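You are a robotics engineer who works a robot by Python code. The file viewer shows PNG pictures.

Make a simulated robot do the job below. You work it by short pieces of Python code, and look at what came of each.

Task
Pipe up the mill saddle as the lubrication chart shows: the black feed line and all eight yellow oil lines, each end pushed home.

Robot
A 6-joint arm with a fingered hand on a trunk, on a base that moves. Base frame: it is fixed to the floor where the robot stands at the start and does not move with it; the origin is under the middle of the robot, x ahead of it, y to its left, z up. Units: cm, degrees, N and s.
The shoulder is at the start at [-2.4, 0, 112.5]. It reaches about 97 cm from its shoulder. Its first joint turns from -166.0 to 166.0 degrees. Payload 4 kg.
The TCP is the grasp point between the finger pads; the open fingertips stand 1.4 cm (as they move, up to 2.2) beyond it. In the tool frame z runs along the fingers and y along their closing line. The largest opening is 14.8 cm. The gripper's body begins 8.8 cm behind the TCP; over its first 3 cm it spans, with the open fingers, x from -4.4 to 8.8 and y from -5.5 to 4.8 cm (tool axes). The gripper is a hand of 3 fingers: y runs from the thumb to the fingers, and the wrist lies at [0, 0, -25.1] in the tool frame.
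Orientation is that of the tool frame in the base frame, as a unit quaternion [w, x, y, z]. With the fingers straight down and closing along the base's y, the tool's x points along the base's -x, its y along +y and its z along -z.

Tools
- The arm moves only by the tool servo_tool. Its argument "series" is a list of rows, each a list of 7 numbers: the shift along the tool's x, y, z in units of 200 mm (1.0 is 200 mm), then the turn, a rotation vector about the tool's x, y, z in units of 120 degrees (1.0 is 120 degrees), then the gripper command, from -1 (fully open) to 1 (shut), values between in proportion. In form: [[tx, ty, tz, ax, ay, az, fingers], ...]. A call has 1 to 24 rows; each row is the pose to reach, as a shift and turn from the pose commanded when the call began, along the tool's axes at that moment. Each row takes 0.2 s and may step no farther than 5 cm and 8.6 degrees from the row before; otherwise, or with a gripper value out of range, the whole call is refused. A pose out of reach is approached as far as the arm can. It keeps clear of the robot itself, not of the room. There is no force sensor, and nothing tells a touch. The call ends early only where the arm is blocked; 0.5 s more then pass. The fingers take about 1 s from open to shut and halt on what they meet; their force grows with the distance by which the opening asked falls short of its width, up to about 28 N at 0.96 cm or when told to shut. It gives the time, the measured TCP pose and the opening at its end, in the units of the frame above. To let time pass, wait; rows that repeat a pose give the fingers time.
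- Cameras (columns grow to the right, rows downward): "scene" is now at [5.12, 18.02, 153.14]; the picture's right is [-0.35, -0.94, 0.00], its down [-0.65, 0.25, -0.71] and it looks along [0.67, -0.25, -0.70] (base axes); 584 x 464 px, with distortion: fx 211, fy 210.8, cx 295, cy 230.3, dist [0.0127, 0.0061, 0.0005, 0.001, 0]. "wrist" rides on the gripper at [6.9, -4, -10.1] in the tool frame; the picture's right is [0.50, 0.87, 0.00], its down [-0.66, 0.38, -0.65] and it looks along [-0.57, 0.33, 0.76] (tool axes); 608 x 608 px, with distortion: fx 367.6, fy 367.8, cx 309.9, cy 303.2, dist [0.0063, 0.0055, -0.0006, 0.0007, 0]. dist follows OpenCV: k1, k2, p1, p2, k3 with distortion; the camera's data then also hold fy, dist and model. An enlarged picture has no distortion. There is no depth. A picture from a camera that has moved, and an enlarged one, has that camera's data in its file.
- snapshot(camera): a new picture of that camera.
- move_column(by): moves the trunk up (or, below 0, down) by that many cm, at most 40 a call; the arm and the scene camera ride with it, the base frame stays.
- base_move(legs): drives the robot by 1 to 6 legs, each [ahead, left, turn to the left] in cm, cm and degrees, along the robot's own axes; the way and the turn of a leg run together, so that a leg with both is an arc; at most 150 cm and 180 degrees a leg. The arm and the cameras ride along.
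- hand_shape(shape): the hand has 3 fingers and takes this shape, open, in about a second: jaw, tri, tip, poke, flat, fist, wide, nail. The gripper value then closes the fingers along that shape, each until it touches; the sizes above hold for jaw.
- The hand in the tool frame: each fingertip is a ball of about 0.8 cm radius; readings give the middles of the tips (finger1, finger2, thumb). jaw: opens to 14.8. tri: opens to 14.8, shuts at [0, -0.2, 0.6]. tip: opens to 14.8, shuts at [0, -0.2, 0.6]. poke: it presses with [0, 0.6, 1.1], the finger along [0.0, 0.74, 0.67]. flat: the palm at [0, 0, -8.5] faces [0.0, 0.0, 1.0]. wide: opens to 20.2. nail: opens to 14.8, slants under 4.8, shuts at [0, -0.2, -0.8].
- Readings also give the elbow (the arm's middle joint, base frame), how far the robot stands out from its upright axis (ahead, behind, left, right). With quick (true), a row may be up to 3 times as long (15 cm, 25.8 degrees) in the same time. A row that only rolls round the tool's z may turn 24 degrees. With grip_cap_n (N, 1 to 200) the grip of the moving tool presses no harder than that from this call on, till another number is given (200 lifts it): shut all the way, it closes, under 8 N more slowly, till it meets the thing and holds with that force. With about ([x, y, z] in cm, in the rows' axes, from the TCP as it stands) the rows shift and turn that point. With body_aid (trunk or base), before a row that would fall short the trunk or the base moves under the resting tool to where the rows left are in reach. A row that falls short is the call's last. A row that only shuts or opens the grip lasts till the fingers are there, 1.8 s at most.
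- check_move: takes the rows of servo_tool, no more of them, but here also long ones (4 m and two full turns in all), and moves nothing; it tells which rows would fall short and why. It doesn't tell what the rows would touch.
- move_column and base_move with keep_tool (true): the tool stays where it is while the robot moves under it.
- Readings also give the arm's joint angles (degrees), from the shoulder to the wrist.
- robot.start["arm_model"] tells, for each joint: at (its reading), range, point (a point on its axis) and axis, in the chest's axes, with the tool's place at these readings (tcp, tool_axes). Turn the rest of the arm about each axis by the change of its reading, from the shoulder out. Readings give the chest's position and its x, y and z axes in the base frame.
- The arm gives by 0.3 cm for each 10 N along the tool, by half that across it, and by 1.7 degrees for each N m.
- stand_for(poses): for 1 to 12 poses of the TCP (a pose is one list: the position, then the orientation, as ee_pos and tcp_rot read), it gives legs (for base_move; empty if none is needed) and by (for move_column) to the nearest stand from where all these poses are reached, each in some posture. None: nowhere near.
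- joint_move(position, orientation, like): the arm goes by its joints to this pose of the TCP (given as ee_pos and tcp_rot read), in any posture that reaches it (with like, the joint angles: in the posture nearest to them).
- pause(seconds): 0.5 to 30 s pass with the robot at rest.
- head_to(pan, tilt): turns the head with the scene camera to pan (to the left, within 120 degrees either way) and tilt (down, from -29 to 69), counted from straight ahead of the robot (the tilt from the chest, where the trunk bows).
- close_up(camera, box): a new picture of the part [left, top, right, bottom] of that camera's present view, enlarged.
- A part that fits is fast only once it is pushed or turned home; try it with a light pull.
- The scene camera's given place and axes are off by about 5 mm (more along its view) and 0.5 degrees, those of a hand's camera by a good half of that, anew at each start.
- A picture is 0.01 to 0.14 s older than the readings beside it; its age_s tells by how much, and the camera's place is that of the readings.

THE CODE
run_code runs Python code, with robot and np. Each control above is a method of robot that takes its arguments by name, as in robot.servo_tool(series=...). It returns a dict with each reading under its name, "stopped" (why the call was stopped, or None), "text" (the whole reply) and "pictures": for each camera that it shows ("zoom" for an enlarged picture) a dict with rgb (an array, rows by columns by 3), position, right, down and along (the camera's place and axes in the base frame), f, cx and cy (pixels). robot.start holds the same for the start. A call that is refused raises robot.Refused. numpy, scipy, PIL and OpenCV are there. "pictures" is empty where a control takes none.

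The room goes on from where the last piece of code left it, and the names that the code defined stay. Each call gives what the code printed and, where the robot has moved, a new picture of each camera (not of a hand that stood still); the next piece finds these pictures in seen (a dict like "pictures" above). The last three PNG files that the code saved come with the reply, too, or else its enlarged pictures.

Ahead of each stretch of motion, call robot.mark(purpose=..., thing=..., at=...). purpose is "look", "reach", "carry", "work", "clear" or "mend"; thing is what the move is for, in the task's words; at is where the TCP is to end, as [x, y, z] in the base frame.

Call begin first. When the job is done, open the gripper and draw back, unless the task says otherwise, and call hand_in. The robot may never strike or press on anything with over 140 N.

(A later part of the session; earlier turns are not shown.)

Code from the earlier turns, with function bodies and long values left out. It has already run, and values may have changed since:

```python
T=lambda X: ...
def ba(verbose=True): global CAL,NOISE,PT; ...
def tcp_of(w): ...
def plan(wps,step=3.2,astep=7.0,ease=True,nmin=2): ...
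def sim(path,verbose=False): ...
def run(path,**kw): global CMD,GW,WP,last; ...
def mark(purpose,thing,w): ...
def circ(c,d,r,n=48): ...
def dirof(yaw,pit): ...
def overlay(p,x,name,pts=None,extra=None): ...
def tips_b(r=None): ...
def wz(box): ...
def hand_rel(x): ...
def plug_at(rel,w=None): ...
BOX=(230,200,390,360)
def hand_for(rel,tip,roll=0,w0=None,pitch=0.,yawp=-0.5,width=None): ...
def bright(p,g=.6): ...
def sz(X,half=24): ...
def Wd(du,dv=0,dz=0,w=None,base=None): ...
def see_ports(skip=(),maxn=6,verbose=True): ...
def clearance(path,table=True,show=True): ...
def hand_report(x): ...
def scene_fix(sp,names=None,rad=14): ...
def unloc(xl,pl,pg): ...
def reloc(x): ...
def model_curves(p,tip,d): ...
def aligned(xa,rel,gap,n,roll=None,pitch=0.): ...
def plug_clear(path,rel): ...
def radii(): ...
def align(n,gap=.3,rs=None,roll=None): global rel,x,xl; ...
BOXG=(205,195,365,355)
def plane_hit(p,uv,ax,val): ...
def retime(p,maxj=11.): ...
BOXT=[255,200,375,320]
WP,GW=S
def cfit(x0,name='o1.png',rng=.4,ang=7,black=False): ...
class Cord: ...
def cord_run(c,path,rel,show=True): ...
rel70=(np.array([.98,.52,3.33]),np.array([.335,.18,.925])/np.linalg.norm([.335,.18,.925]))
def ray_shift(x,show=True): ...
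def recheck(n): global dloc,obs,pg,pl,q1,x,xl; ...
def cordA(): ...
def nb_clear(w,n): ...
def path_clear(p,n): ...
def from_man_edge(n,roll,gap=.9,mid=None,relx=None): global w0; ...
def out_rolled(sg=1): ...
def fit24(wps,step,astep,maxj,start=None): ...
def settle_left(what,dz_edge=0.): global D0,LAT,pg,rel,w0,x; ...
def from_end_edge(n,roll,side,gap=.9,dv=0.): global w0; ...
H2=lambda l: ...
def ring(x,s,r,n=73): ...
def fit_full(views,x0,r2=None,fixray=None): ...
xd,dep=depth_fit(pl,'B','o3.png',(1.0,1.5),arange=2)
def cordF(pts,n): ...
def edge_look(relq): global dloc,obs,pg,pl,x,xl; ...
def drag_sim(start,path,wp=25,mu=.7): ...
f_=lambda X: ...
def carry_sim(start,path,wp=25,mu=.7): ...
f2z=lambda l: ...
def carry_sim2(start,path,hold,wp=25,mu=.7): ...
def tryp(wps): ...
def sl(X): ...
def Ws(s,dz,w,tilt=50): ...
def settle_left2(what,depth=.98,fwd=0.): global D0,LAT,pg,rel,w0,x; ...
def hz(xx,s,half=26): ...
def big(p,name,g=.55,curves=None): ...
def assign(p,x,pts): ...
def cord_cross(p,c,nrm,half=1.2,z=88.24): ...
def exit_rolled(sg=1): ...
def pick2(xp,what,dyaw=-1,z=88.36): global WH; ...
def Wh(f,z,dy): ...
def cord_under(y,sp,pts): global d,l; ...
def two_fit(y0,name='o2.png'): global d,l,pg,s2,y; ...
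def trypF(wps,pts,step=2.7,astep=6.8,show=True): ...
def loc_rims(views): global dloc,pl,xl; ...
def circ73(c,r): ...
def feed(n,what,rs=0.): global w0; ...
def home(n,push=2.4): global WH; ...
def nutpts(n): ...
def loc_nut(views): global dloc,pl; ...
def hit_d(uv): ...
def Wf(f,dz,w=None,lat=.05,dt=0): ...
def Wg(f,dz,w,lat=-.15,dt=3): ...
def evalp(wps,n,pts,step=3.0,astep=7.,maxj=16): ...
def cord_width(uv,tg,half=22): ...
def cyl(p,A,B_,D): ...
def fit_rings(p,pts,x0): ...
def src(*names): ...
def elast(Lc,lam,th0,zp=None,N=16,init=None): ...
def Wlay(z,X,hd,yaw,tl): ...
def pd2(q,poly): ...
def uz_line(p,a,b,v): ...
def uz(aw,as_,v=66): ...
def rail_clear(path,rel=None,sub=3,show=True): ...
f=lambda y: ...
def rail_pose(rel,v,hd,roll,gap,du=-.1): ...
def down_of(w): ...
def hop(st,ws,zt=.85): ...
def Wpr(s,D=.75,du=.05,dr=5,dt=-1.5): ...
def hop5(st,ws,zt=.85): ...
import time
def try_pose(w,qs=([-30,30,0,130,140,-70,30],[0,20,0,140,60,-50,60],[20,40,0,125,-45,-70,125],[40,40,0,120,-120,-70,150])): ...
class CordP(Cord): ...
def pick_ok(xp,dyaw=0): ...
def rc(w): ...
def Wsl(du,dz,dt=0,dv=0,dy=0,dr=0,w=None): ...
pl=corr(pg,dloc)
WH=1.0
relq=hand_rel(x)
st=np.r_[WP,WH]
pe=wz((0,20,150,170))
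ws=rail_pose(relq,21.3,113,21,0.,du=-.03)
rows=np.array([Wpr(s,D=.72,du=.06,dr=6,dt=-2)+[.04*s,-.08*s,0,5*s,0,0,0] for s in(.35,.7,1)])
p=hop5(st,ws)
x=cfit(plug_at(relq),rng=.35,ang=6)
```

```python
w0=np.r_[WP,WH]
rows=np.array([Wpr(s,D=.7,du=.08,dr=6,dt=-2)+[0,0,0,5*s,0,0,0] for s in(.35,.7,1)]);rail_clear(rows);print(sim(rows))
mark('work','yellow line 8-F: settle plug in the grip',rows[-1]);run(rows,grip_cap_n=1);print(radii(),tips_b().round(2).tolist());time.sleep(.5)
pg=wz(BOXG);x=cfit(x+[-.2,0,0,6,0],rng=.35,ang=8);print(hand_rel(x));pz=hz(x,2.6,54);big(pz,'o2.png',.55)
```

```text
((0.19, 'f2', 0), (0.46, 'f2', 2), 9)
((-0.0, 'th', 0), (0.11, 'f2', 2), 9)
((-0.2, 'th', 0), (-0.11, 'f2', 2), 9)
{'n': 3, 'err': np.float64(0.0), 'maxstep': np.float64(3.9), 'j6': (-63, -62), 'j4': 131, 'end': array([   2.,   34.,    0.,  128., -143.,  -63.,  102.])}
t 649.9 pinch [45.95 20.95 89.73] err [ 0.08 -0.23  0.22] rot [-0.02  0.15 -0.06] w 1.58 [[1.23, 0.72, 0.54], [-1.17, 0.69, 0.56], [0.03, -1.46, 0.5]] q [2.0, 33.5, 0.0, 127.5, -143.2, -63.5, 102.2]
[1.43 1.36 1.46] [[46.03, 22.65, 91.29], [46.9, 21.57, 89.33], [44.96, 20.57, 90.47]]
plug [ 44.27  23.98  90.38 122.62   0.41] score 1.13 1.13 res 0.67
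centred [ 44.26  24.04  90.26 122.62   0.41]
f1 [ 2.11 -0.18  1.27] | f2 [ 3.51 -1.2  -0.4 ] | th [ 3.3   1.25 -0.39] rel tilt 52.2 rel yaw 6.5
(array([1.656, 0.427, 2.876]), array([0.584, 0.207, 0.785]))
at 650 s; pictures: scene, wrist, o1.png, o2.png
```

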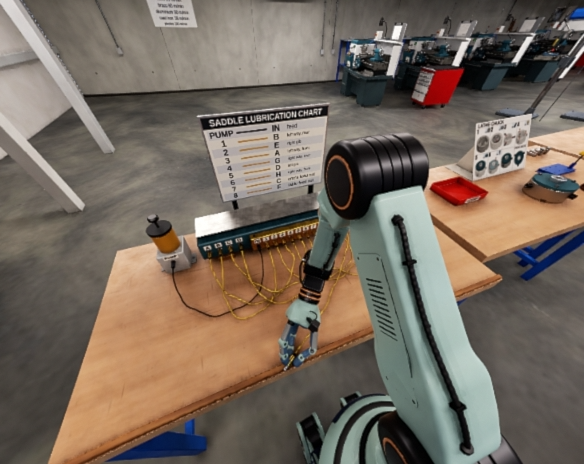

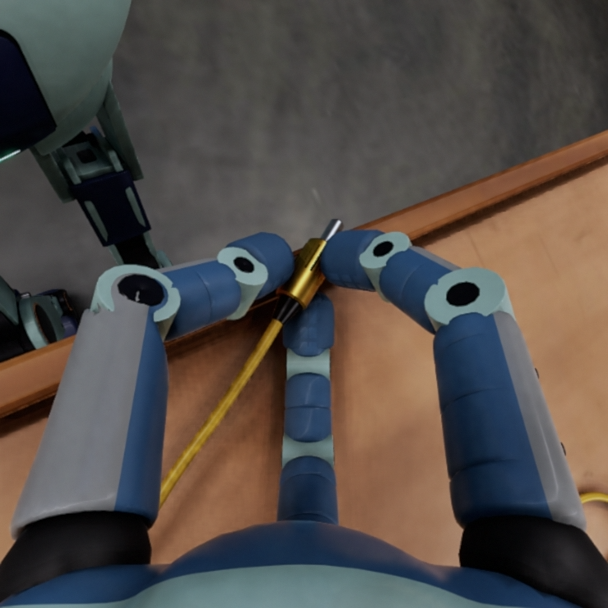

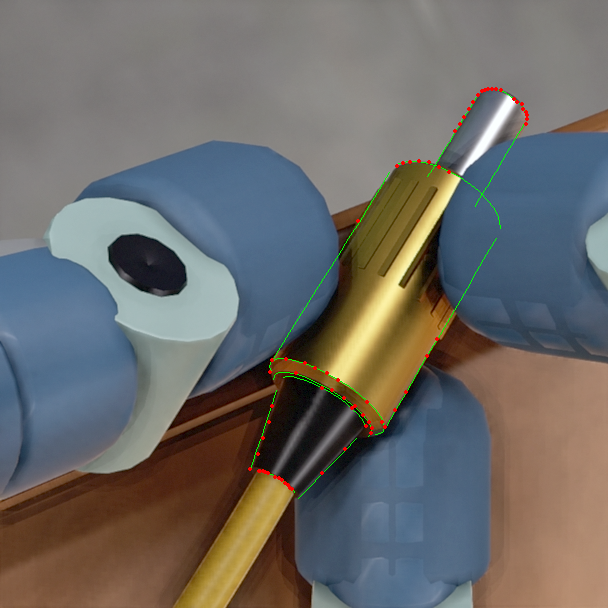

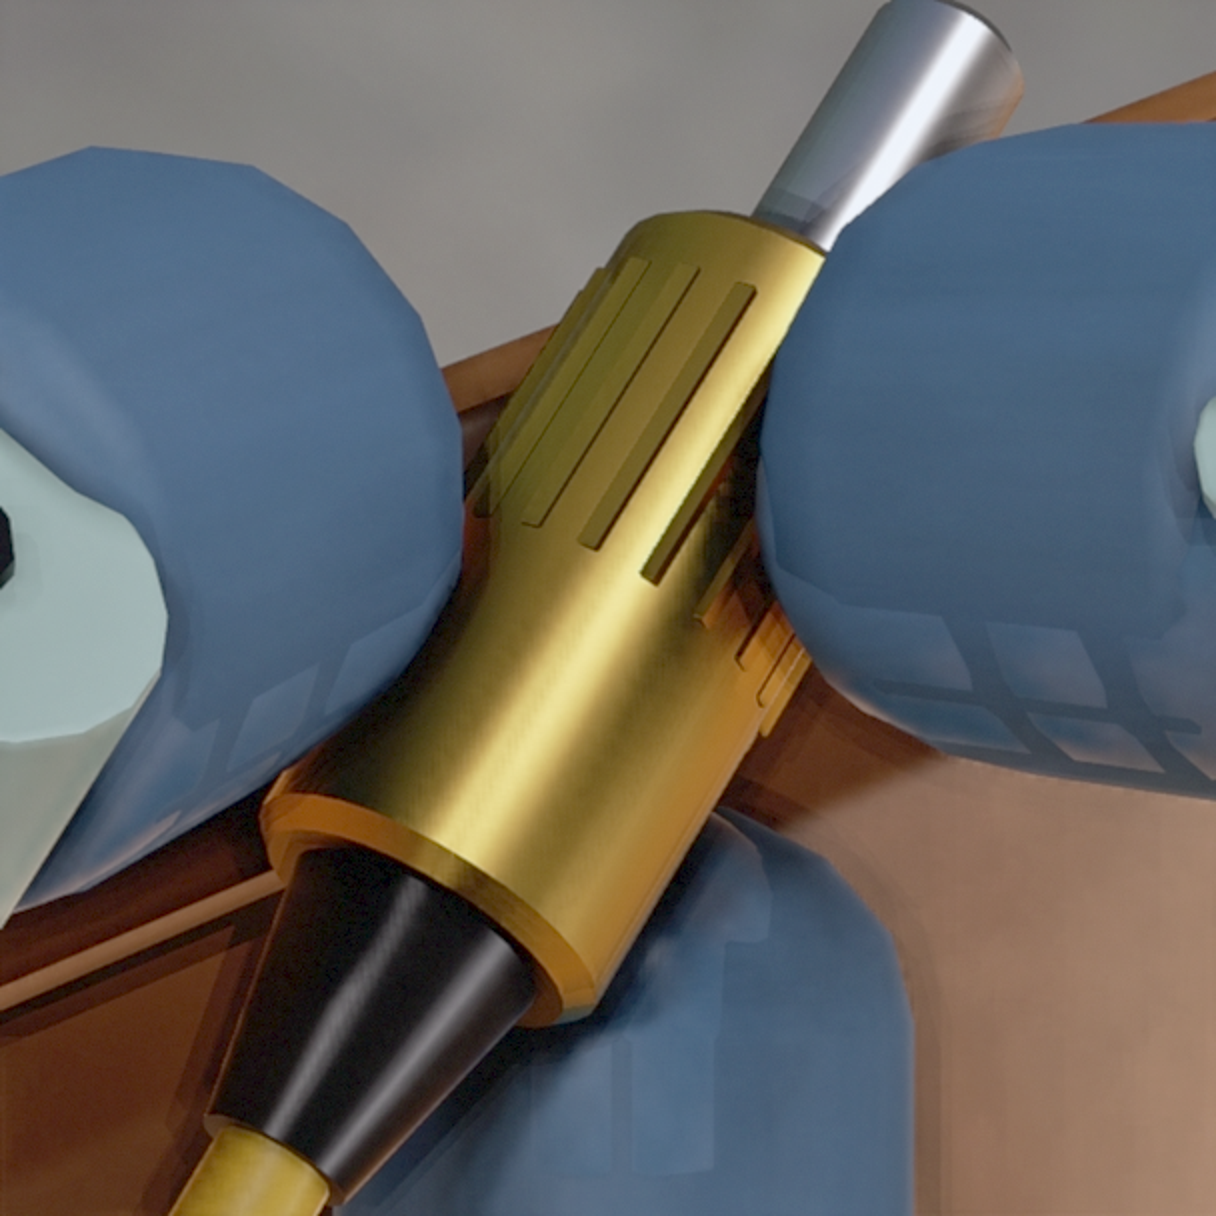

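```python
w0=np.r_[WP,WH];r1=Wd(0,0,.06);r1[3]+=5;run([r1],grip_cap_n=1)
w0=np.r_[WP,.6];WH=.6;r3=Wd(.35,-.1,1.0);r3[5]-=2;r4=Wd(1.7,-.8,2.3);r4[5]-=7;r4[3]-=3;r4[4]+=3
rows=np.array([Wd(0,0,.05),Wd(.08,0,.35),r3,r4]);rail_clear(rows)
mark('carry','yellow line 8-F: second plug',r4);run(rows,grip_cap_n=9);print(radii());time.sleep(.3)
pg=wz(BOX);x=cfit(plug_at((np.array([1.25,.4,3.25]),np.array([.42,.15,.895]))),rng=.35,ang=9);print(hand_rel(x));pz=hz(x,2.6,54);big(pz,'o2.png',.55)
```

```text
t 650.4 pinch [45.95 20.95 89.68] err [ 0.08 -0.23  0.11] rot [-0.23  0.11 -0.41] w 1.53 [[1.2, 0.69, 0.56], [-1.09, 0.78, 0.42], [0.04, -1.51, 0.59]] q [0.1, 34.0, 0.0, 125.5, -146.3, -64.9, 103.0]
((-0.12, 'th', 0), (-0.03, 'f2', 2), 9)
((0.01, 'th', 0), (0.1, 'f2', 2), 9)
((0.31, 'f2', 0), (0.55, 'f2', 2), 9)
((1.23, 'th', 0), (1.52, 'f2', 2), 9)
t 651.9 pinch [47.76 20.39 91.88] err [0.19 0.   0.  ] rot [-0.28 -0.1  -0.05] w 1.34 [[0.93, 0.45, 0.39], [-1.15, 0.78, 0.44], [-0.05, -1.31, 0.57]] q [4.7, 30.4, 0.0, 126.9, -142.5, -66.6, 95.4]
[1.03 1.39 1.31]
plug [ 45.86  23.01  92.09 130.12  -9.56] score 1.18 1.17 res 0.52
centred [ 45.86  23.13  91.88 130.12  -9.56]
f1 [2.62 0.06 1.18] | f2 [ 3.44 -1.16 -0.33] | th [ 3.01  1.17 -0.47] rel tilt 65.4 rel yaw 8.4
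(array([1.073, 0.136, 3.168]), array([0.43 , 0.079, 0.899]))
at 652 s; pictures: scene, wrist, o1.png, o2.png
```

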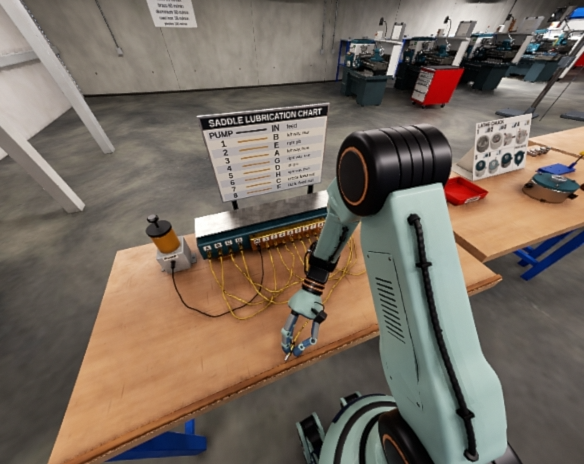

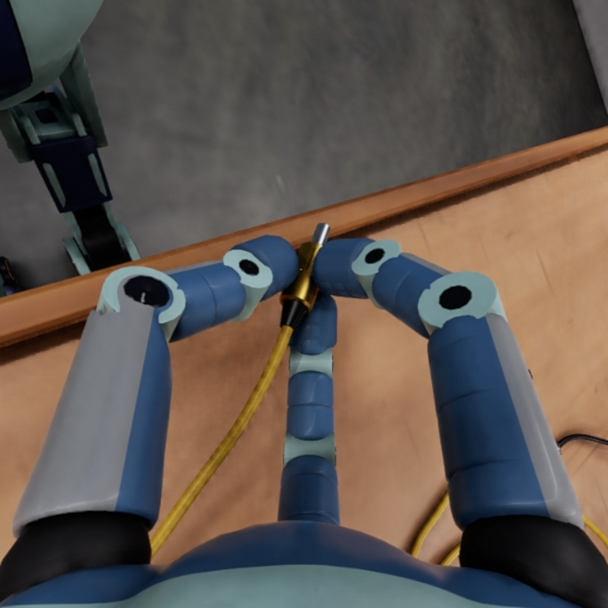

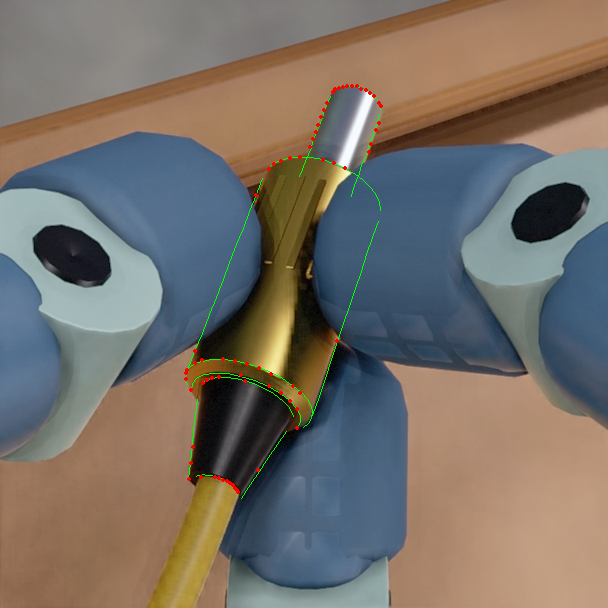

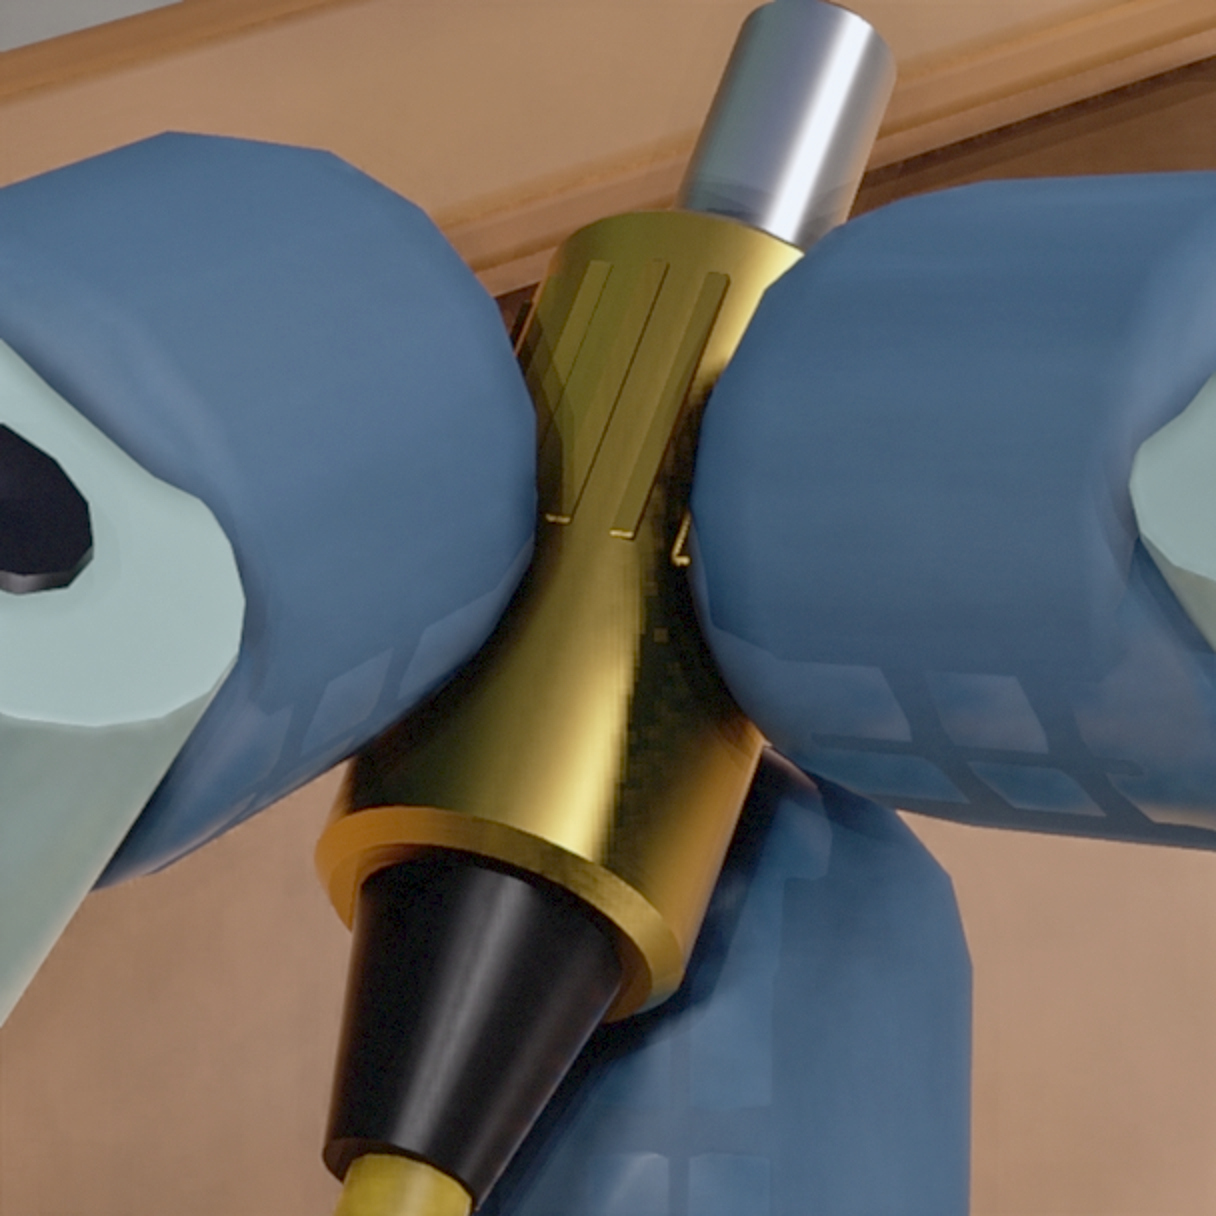

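```python
relq=hand_rel(x);d_=relq[1]*.7+rel70[1]*.3;relm=(relq[0]*.7+rel70[0]*.3,d_/np.linalg.norm(d_));st=np.r_[WP,WH]
for roll in(-40,-32,-24,-16,0,30,45):
    w=hand_for(relm,PT['8']+[1.3,0,0],roll,width=.6);w2=w.copy();w2[6]=2.3;print(roll,w.round(1),nb_clear(w,'8'),'| open',nb_clear(w2,'8'),{k:v for k,v in clearance([w2],show=False).items() if 'plug' not in k})
wt=hand_for(relm,PT['8']-[.95,0,0],-26,width=.6);m3=wt+[-1.0,0,.7,1,0,0,0];print(wt.round(2))
ptsF=[[45.9,23.1,91.9],[49,19.4,92.5],[53,14,90.5],[58,7,88.25],[63,1,88.25],[67.5,-4.5,88.7],[72,-9,89],[77,-13,91],[81,-15,93.4],[83.5,-15.2,93.79],[88.3,-15.2,93.79]]
res={}
for nm_,wps in dict(a=[[53,19,95.5,104,58,12,.6],[63,14,99,74,61,0,.6],[73,5,100,38,64,-14,.6],[78.3,-3.4,97.8,4,66,-24,.6],m3,wt],
  b=[[54,21,95.5,106,58,12,.6],[66,19,99,80,61,0,.6],[75,9,100,45,64,-14,.6],[78.5,-2.8,98,6,66,-24,.6],m3,wt],
  c=[[52,17,95.5,103,58,12,.6],[60,9,99,72,61,0,.6],[71,1,100,36,64,-14,.6],[78,-4.2,97.8,2,66,-24,.6],m3,wt]).items():
    p=plan(wps,step=3.4,astep=7.7);p=retime(p,15);p[:,6]=.6;res[nm_]=p
    print(nm_,sim(p));clearance(p);plug_clear(p,relq);path_clear(p,'8')
    c=Cord(ptsF,fixed=True);c.X[-3:]=[[83.5,-15.2,93.79],[85.1,-15.2,93.79],[88.3,-15.2,93.79]];xx=plug_at(relq,st);d=dirof(xx[3],xx[4])
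    for _ in range(3): c.step(xx[:3]-3.2*d,d)
    o_=cord_run(c,p,relq,False);print(o_[:,5].round().astype(int).tolist(),o_[:,6].round().astype(int).tolist(),c.X[::3].round(1).tolist())
```

```text
-40 [ 82.4  -5.6  93.3  -8.5  71.2 -40.    0.6] {'6cord': (0.62, 'th'), '7cord': (0.02, 'th')} | open {'6cord': (0.62, 'th'), '7cord': (0.09, 'th')} {'manifold': (0.02, 'f1', 0), 'table': (1.36, 'th', 0)}
-32 [ 82.4  -5.5  93.2  -7.7  69.9 -32.    0.6] {'6cord': (0.71, 'th'), '7plug': (0.78, 'th'), '7cord': (0.12, 'th')} | open {'6cord': (0.64, 'th'), '7cord': (0.18, 'th')} {'manifold': (0.02, 'f1', 0)}
-24 [ 82.4  -5.5  93.2  -7.2  68.8 -24.    0.6] {'6cord': (0.66, 'th'), '7plug': (0.49, 'th'), '7cord': (0.15, 'th')} | open {'6cord': (0.57, 'th'), '7plug': (0.53, 'th'), '7cord': (0.32, 'th')} {'manifold': (0.02, 'f1', 0)}
-16 [ 82.4  -5.4  93.1  -6.9  67.8 -16.    0.6] {'6cord': (0.62, 'th'), '7plug': (0.13, 'th'), '7cord': (0.15, 'th')} | open {'6cord': (0.46, 'th'), '7plug': (0.18, 'th'), '7cord': (0.37, 'th')} {'manifold': (0.02, 'f1', 0)}
0 [82.4 -5.2 93.1 -6.6 66.1  0.   0.6] {'6cord': (0.49, 'th'), '7plug': (-0.56, 'th'), '7cord': (-0.71, 'th')} | open {'6cord': (0.21, 'th'), '7plug': (-0.5, 'th'), '7cord': (-0.38, 'th')} {'manifold': (0.02, 'f1', 0)}
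30 [82.4 -4.8 93.2 -7.6 62.5 30.   0.6] {'7plug': (-0.4, 'th'), '7cord': (-0.11, 'th')} | open {'7plug': (-0.66, 'th'), '7cord': (-0.25, 'th')} {'manifold': (0.02, 'f1', 0)}
45 [82.4 -4.7 93.3 -9.2 59.9 45.   0.6] {'7plug': (0.13, 'th'), '7cord': (0.56, 'th')} | open {'7plug': (-0.06, 'th'), '7cord': (0.55, 'th')} {'manifold': (0.02, 'f1', 0)}
[ 80.17  -5.48  93.17  -7.3   69.07 -26.     0.6 ]
a {'n': 20, 'err': np.float64(0.0), 'maxstep': np.float64(12.4), 'j6': (-72, -58), 'j4': 138, 'end': array([ 12.,  37.,   0., 132.,   5., -68.,  34.])}
clear {'plug7': (1.24, 'th', 19)}
plug clear (np.float64(0.76), 'manifold', 19)
neighbours {'7cord': (-0.76, 'th', 18)}
[10, 3, -13, -25, -31, -36, -40, -42, -44, -45, -40, -38, -42, -45, -47, -50, -50, -51, -38, -46] [-8, -13, -22, -25, -28, -30, -28, -28, -27, -28, -40, -46, -46, -44, -42, -39, -35, -27, -18, -13] [[83.4, -5.1, 93.7], [76.7, -4.7, 92.9], [72.8, -1.0, 89.6], [68.5, 3.4, 88.2], [62.6, 3.7, 88.2], [62.8, -2.0, 88.2], [67.7, -5.9, 88.2], [72.4, -10.1, 88.2], [76.8, -14.2, 89.1], [81.6, -15.3, 92.9], [88.3, -15.2, 93.8]]
b {'n': 20, 'err': np.float64(0.0), 'maxstep': np.float64(11.5), 'j6': (-72, -58), 'j4': 137, 'end': array([ 12.,  37.,   0., 132.,   5., -68.,  34.])}
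clear {'plug7': (1.24, 'th', 19)}
plug clear (np.float64(0.76), 'manifold', 19)
neighbours {'7cord': (-0.76, 'th', 18)}
[8, 0, -7, -10, -12, -15, -18, -22, -25, -30, -33, -37, -40, -44, -47, -49, -50, -51, -37, -46] [-12, -25, -36, -42, -46, -49, -50, -50, -50, -49, -49, -47, -46, -44, -41, -38, -35, -27, -18, -13] [[83.4, -5.1, 93.7], [76.8, -4.7, 92.9], [73.0, -0.9, 89.6], [68.8, 3.6, 88.2], [62.9, 4.0, 88.2], [63.0, -1.7, 88.2], [67.8, -5.8, 88.2], [72.4, -10.0, 88.2], [76.8, -14.2, 89.1], [81.6, -15.3, 92.9], [88.3, -15.2, 93.8]]
c {'n': 20, 'err': np.float64(0.0), 'maxstep': np.float64(14.1), 'j6': (-73, -59), 'j4': 139, 'end': array([ 12.,  37.,   0., 132.,   5., -68.,  34.])}
clear {'plug7': (1.24, 'th', 19)}
plug clear (np.float64(0.76), 'manifold', 19)
neighbours {'7cord': (-0.77, 'th', 18)}
[13, -27, -33, -39, -40, -41, -42, -42, -43, -42, -41, -37, -29, -22, -17, -17, -17, -15, -7, -10] [-6, -15, -23, -23, -26, -29, -28, -28, -25, -23, -21, -22, -26, -34, -41, -44, -45, -40, -31, -30] [[83.4, -5.1, 93.7], [76.6, -5.4, 93.0], [71.0, -5.8, 89.9], [65.0, -5.3, 88.3], [61.0, -0.9, 88.2], [65.9, 0.8, 88.2], [69.3, -4.5, 88.2], [72.2, -10.0, 88.2], [76.7, -14.2, 89.3], [81.6, -15.2, 92.9], [88.3, -15.2, 93.8]]
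at 652 s; pictures: none, as the robot has not moved
```

```python
wt=hand_for(relm,PT['8']-[1.0,0,0],-27,width=.6);m3=wt+[-.9,-.4,.7,1,0,0,0]
p=plan([[54,20.5,95.5,106,58,12,.6],[66,17.5,99,78,61,0,.6],[75,7,100,42,64,-14,.6],[78.5,-4.6,98,4,67,-25,.6],m3,wt],step=3.4,astep=7.7);p=retime(p,15);p[:,6]=.6;print(sim(p));clearance(p);plug_clear(p,relq);path_clear(p,'8')
WH=.6;mark('carry','yellow line 8-F: to port 8',wt);run(p,grip_cap_n=9);print(radii());time.sleep(.4);rel=relm
q1=pg=wz(BOXT);x=plug_at(relm);obs=see_ports();print([o[0] for o in obs])
pe_=hz(x,.5,36);big(pe_,'o2.png');pr_=hz(x,3.9);big(pr_,'o3.png');overlay(bright(pg),x,'o1.png')
```

```text
{'n': 20, 'err': np.float64(0.0), 'maxstep': np.float64(12.7), 'j6': (-73, -58), 'j4': 137, 'end': array([ 11.,  38.,   0., 132.,   5., -68.,  33.])}
clear {'plug7': (1.3, 'th', 19)}
plug clear (np.float64(0.81), 'manifold', 19)
neighbours {'7cord': (-0.72, 'th', 18)}
t 656.5 pinch [80.39 -5.41 93.36] err [0.28 0.08 0.18] rot [0.09 0.14 0.29] w 1.46 [[0.93, 0.45, 0.39], [-0.99, 0.69, 0.44], [0.02, -1.45, 0.48]] q [11.2, 37.2, 0.0, 131.8, 5.4, -67.7, 32.6]
[1.03 1.21 1.45]
8 [ 0.    0.09 -0.01] 0.346 0.01 True | 
['8']
at 656 s; pictures: scene, wrist, o2.png, o3.png, o1.png
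```

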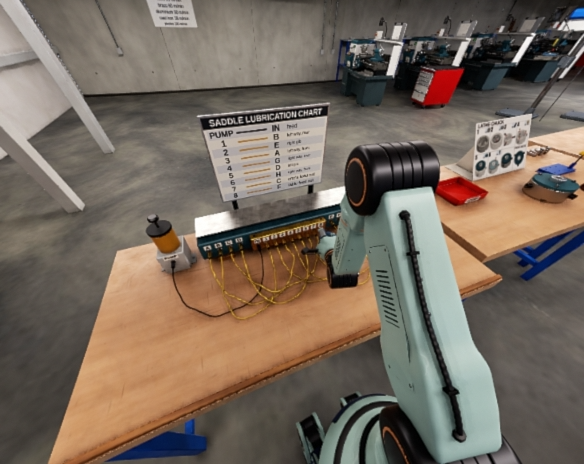

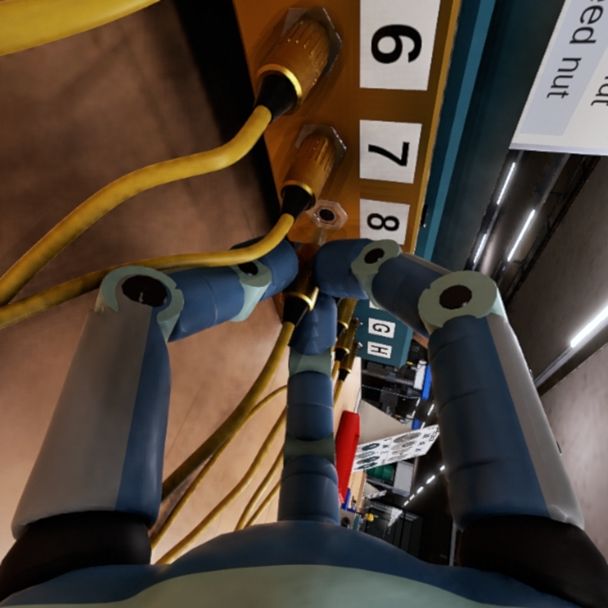

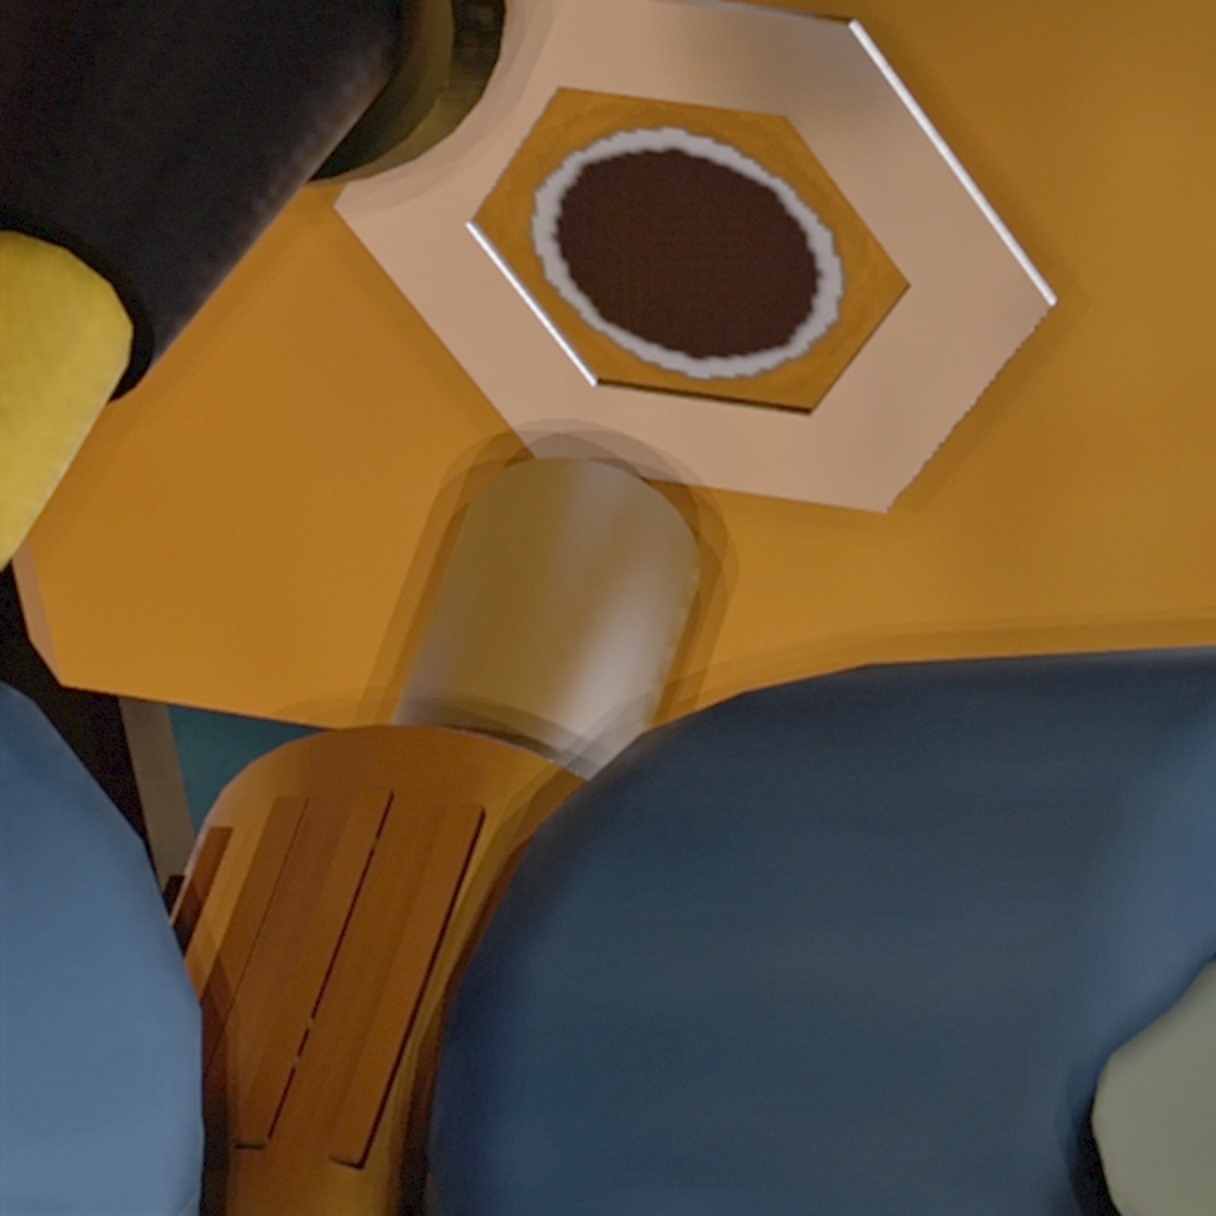

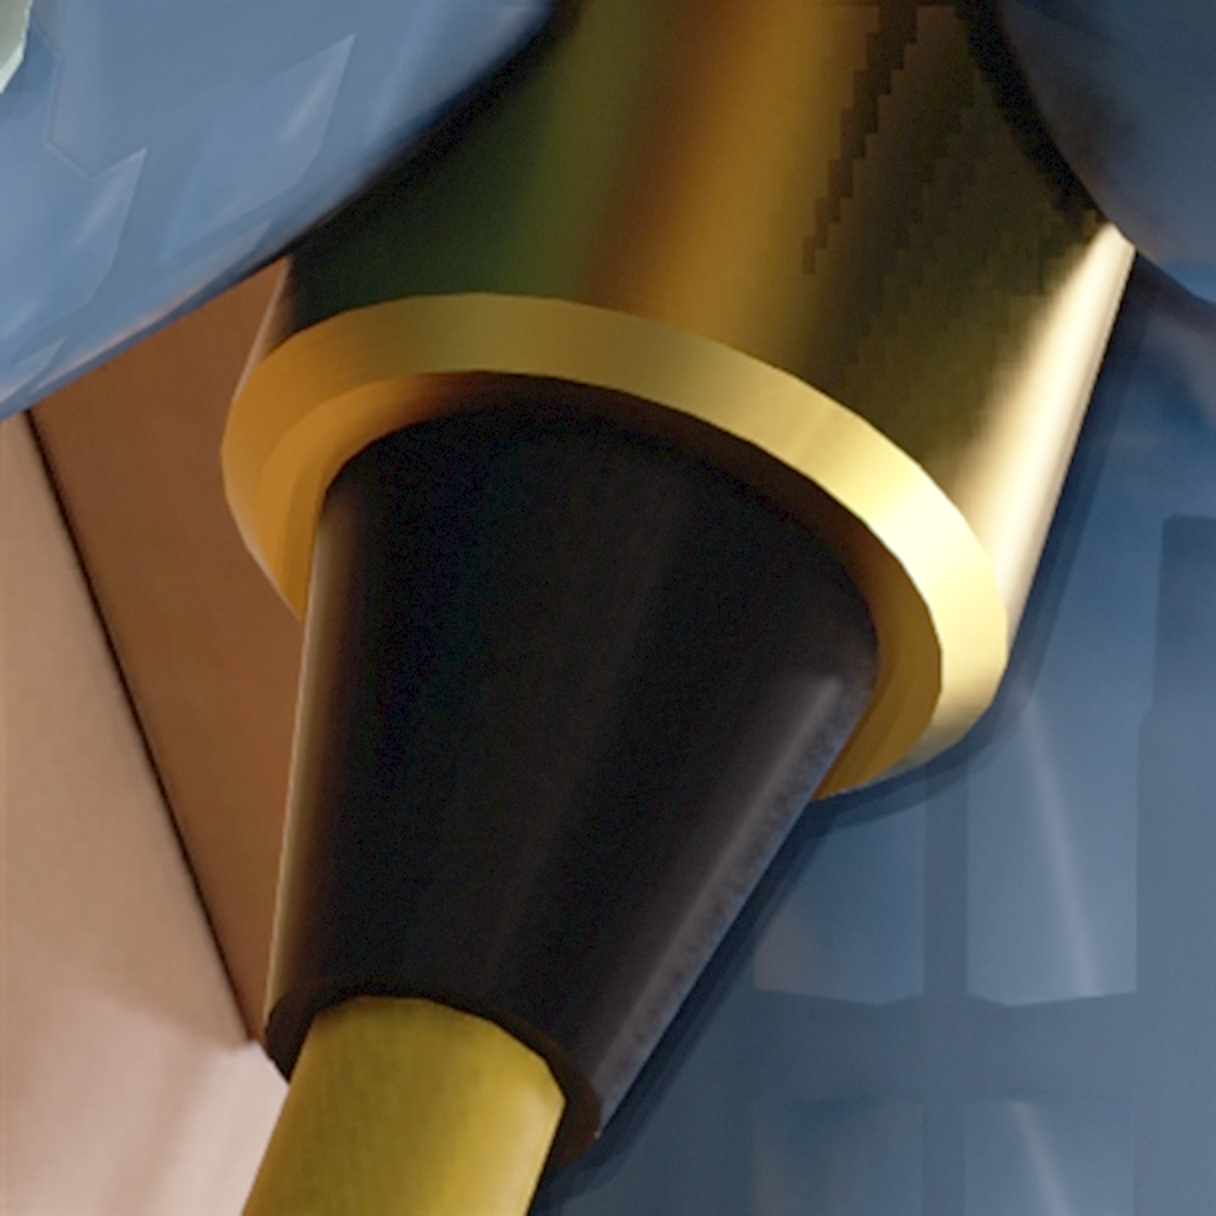

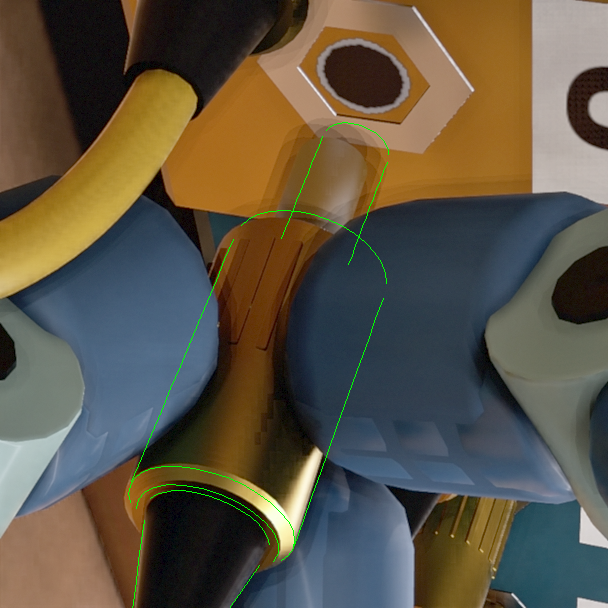

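```python
x0=x.copy()
ve=assign(pe_,x0,[('end',[(500,472),(535,459),(575,458),(615,467),(655,490),(685,522),(699,560)]),('tip',[(468,510),(430,615),(395,718)]),('tip',[(692,605),(670,670),(652,724)]),('front',[(240,772),(290,742),(350,728),(410,725),(470,733),(530,750),(585,778)]),('body',[(210,812),(198,842)])])
vr=assign(pr_,x0,[('ch1',[(290,335),(360,306),(440,293),(520,295),(600,307),(690,331),(770,363),(850,408),(915,462),(965,520),(997,585),(1007,645),(992,703),(955,742),(245,385),(222,450),(228,505),(255,565)]),
 ('ch2',[(305,420),(370,385),(440,373),(520,374),(600,386),(680,410),(760,447),(830,493),(885,545),(925,605),(942,660),(935,715),(900,762),(850,790)]),
 ('body',[(1132,265),(1070,450),(1012,635)]),('body',[(287,265),(252,360)]),('boot',[(868,705),(740,915),(605,1120)]),('boot',[(322,510),(295,760),(268,1010)])])
xm=fit_full([(pe_,ve),(pr_,vr)],x0);hand_report(xm);x=xm.copy();ray_shift(x)
loc_nut([('8',pe_,([(850,26),(1050,304),(886,512),(334,207)],[(560,87),(784,116),(909,285),(810,409),(599,379),(472,222)]))])
xl=reloc(x);print('tip to hole',(PT['8']-xl[:3]).round(2),xl[3:].round(1),hand_rel(x))
overlay(bright(pl),xl,'o1.png',extra=[circ(PT['8'],np.array([1.,0,0]),.345)])
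s2=scene_fix(sz(PT['8']-[1.8,0,0],8));overlay(bright(s2,.6),xl,'o3.png',extra=[circ(PT['8'],np.array([1.,0,0]),.345)])
rel=hand_rel(x);wa=aligned(x,rel,.3,'8');wh=wa+[1.6,0,0,0,0,0,0];print(wa.round(2),nb_clear(wh,'8'));clearance([wh])
```

```text
[83.472 -5.243 93.774 -4.04  -3.362  3.861  0.55 ] [0.015 0.016 0.007 0.118 0.073 0.003 0.003] 0.51
f1 [ 2.54 -0.03  1.16] | f2 [ 3.09 -1.17 -0.32] | th [ 2.94  1.19 -0.51] rel tilt 70.7 rel yaw 4.2
ray shift 0.0 [1.16 1.21 1.29] ray [ 0.54 -0.79 -0.28]
loc [ 0.018  0.06   0.02  -0.022 -0.005  0.011] 0.36 [[0, 1, 2, 4, 11, 6, 7, 8, 9, 10]]
tip to hole [ 0.91  0.05 -0.01] [-4.1 -3.4] (array([0.833, 0.156, 3.197]), array([0.322, 0.102, 0.941]))
scene fix []
[ 80.77  -5.63  92.98  -5.52  72.97 -27.     0.6 ] {'7cord': (-0.35, 'th')}
clear {'manifold': (0.41, 'f1', 0), 'plug7': (0.89, 'th', 0)}
at 656 s; pictures: o1.png, o3.png
```

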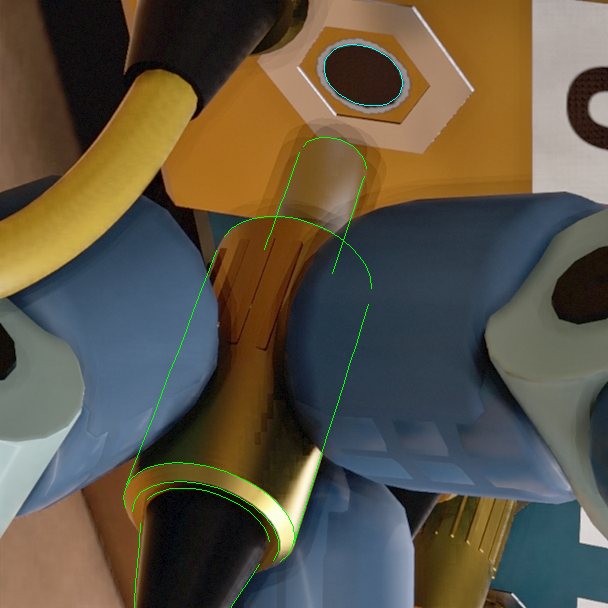

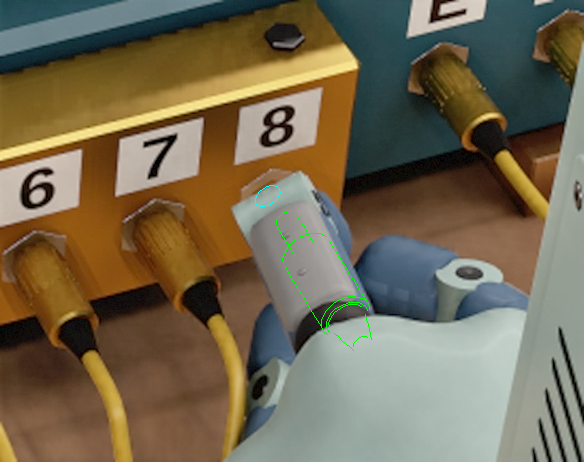

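```python
print(T(pg['position']).round(1))
wa=aligned(x,rel,.33,'8',roll=-25);wh=wa+[1.6,0,0,0,0,0,0];print(nb_clear(wh,'8'),nb_clear(wh,'6'),nb_clear(wh,'3'));P_,R_=tcp_of(wh);print(T(P_+R_@np.array([7.3,-4.2,-11])).round(1))
mark('carry','yellow line 8-F: line up with port 8',wa);align('8',gap=.33,rs=0.,roll=-25);print(radii())
q1=pg=wz(BOXT);x=plug_at(rel)
pe_=hz(x,.1,36);big(pe_,'o2.png',curves=[c for k,c in model_curves(pe_,x[:3],dirof(*x[3:])).items()])
```

```text
[73.4  6.  97.9]
{'7cord': (-0.31, 'th')} {'7cord': (-0.31, 'th')} {}
[73.8  5.4 97.4]
[ 80.74  -5.61  92.97  -5.42  72.79 -25.     0.6 ]
clear {'plug7': (1.27, 'th', 0)}
t 657.2 pinch [80.86 -5.77 93.07] err [ 0.12 -0.15  0.1 ] rot [-0.16  0.12  0.01] w 1.45 [[0.93, 0.45, 0.39], [-0.99, 0.69, 0.44], [-0.05, -1.24, 0.54]] q [13.9, 39.9, 0.0, 130.8, -1.4, -72.5, 35.8]
[1.03 1.21 1.24]
at 657 s; pictures: scene, wrist, o2.png
```

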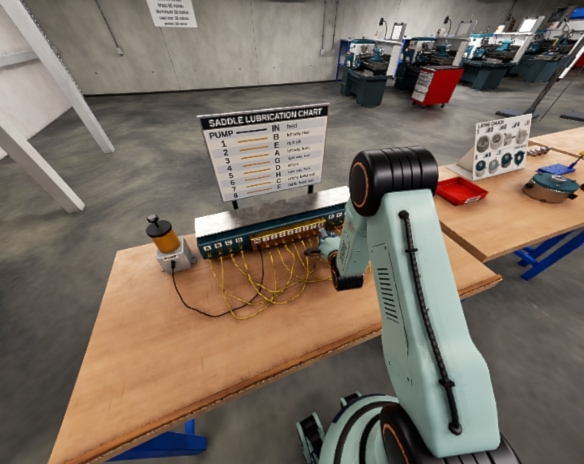

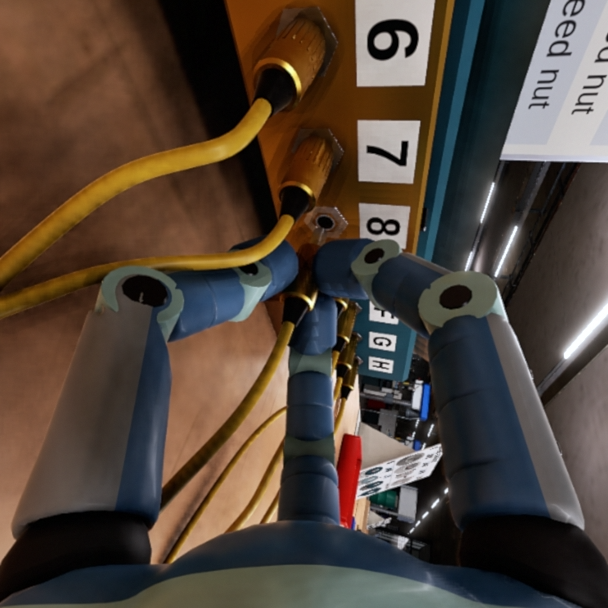

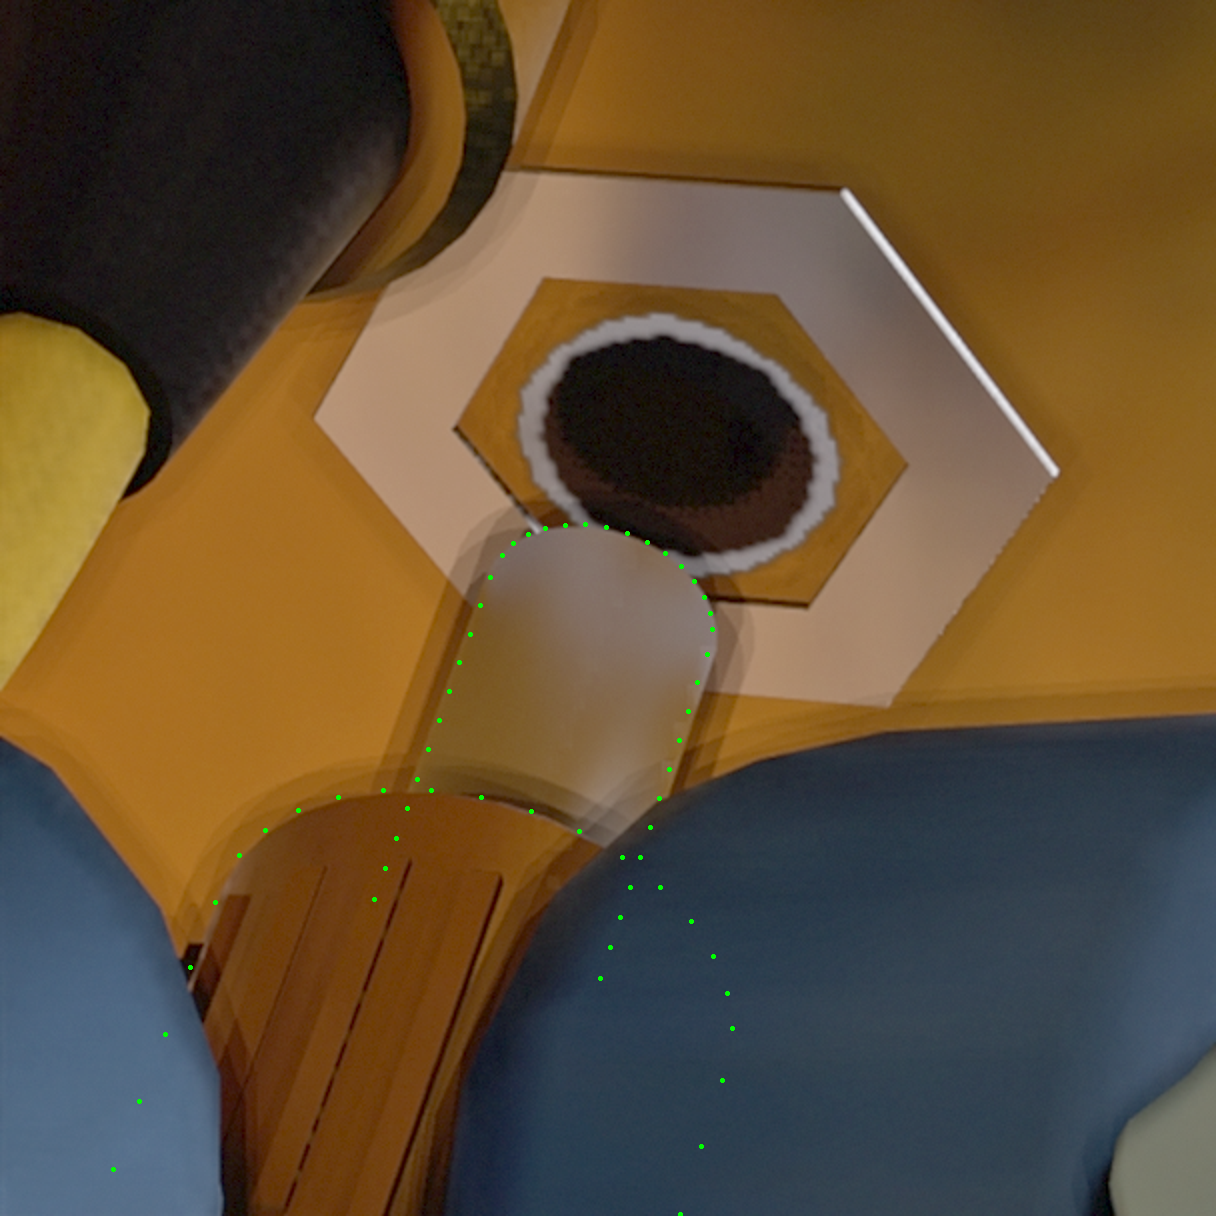

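```python
loc_nut([('8',pe_,([(841,192),(1053,475),(890,706),(314,416)],[(544,278),(778,295),(907,464),(807,604),(457,426)]))])
xl=reloc(x);e=PT['8']-xl[:3];print('tip to hole',e.round(2),xl[3:].round(1))
if np.hypot(e[1],e[2])<.3:
    w0=np.r_[WP,WH];gap=e[0]
    mark('work','yellow line 8-F: push home',Wd(gap+1.3,e[1],e[2]))
    if np.hypot(e[1],e[2])>.15:
        run([Wd(max(gap-.25,.05),e[1],e[2])],grip_cap_n=9);time.sleep(.2);q1=pg=wz(BOXT);x=plug_at(rel)
        pe_=hz(x,.1,36);big(pe_,'o2.png',curves=[c for k,c in model_curves(pe_,x[:3],dirof(*x[3:])).items()]);print('pre-step only')
    else:
        feed('8','yellow line 8-F',rs=0.);print(dep,radii());pt_=hz(unloc(xd,pl,pg),.7,36);big(pt_,'o2.png')
```

```text
loc [-0.004  0.01   0.017 -0.004 -0.012  0.005] 0.27 [[0, 1, 2, 4, 11, 6, 7, 8, 10]]
tip to hole [0.4  0.14 0.11] [-0.8  0. ]
t 657.6 pinch [80.93 -5.73 93.07] err [ 0.03 -0.26 -0.01] rot [-0.16  0.12  0.01] w 1.45 [[0.93, 0.45, 0.39], [-0.99, 0.69, 0.44], [-0.05, -1.24, 0.54]] q [13.8, 39.9, 0.0, 130.6, -1.2, -72.4, 35.7]
pre-step only
at 658 s; pictures: scene, wrist, o2.png
```

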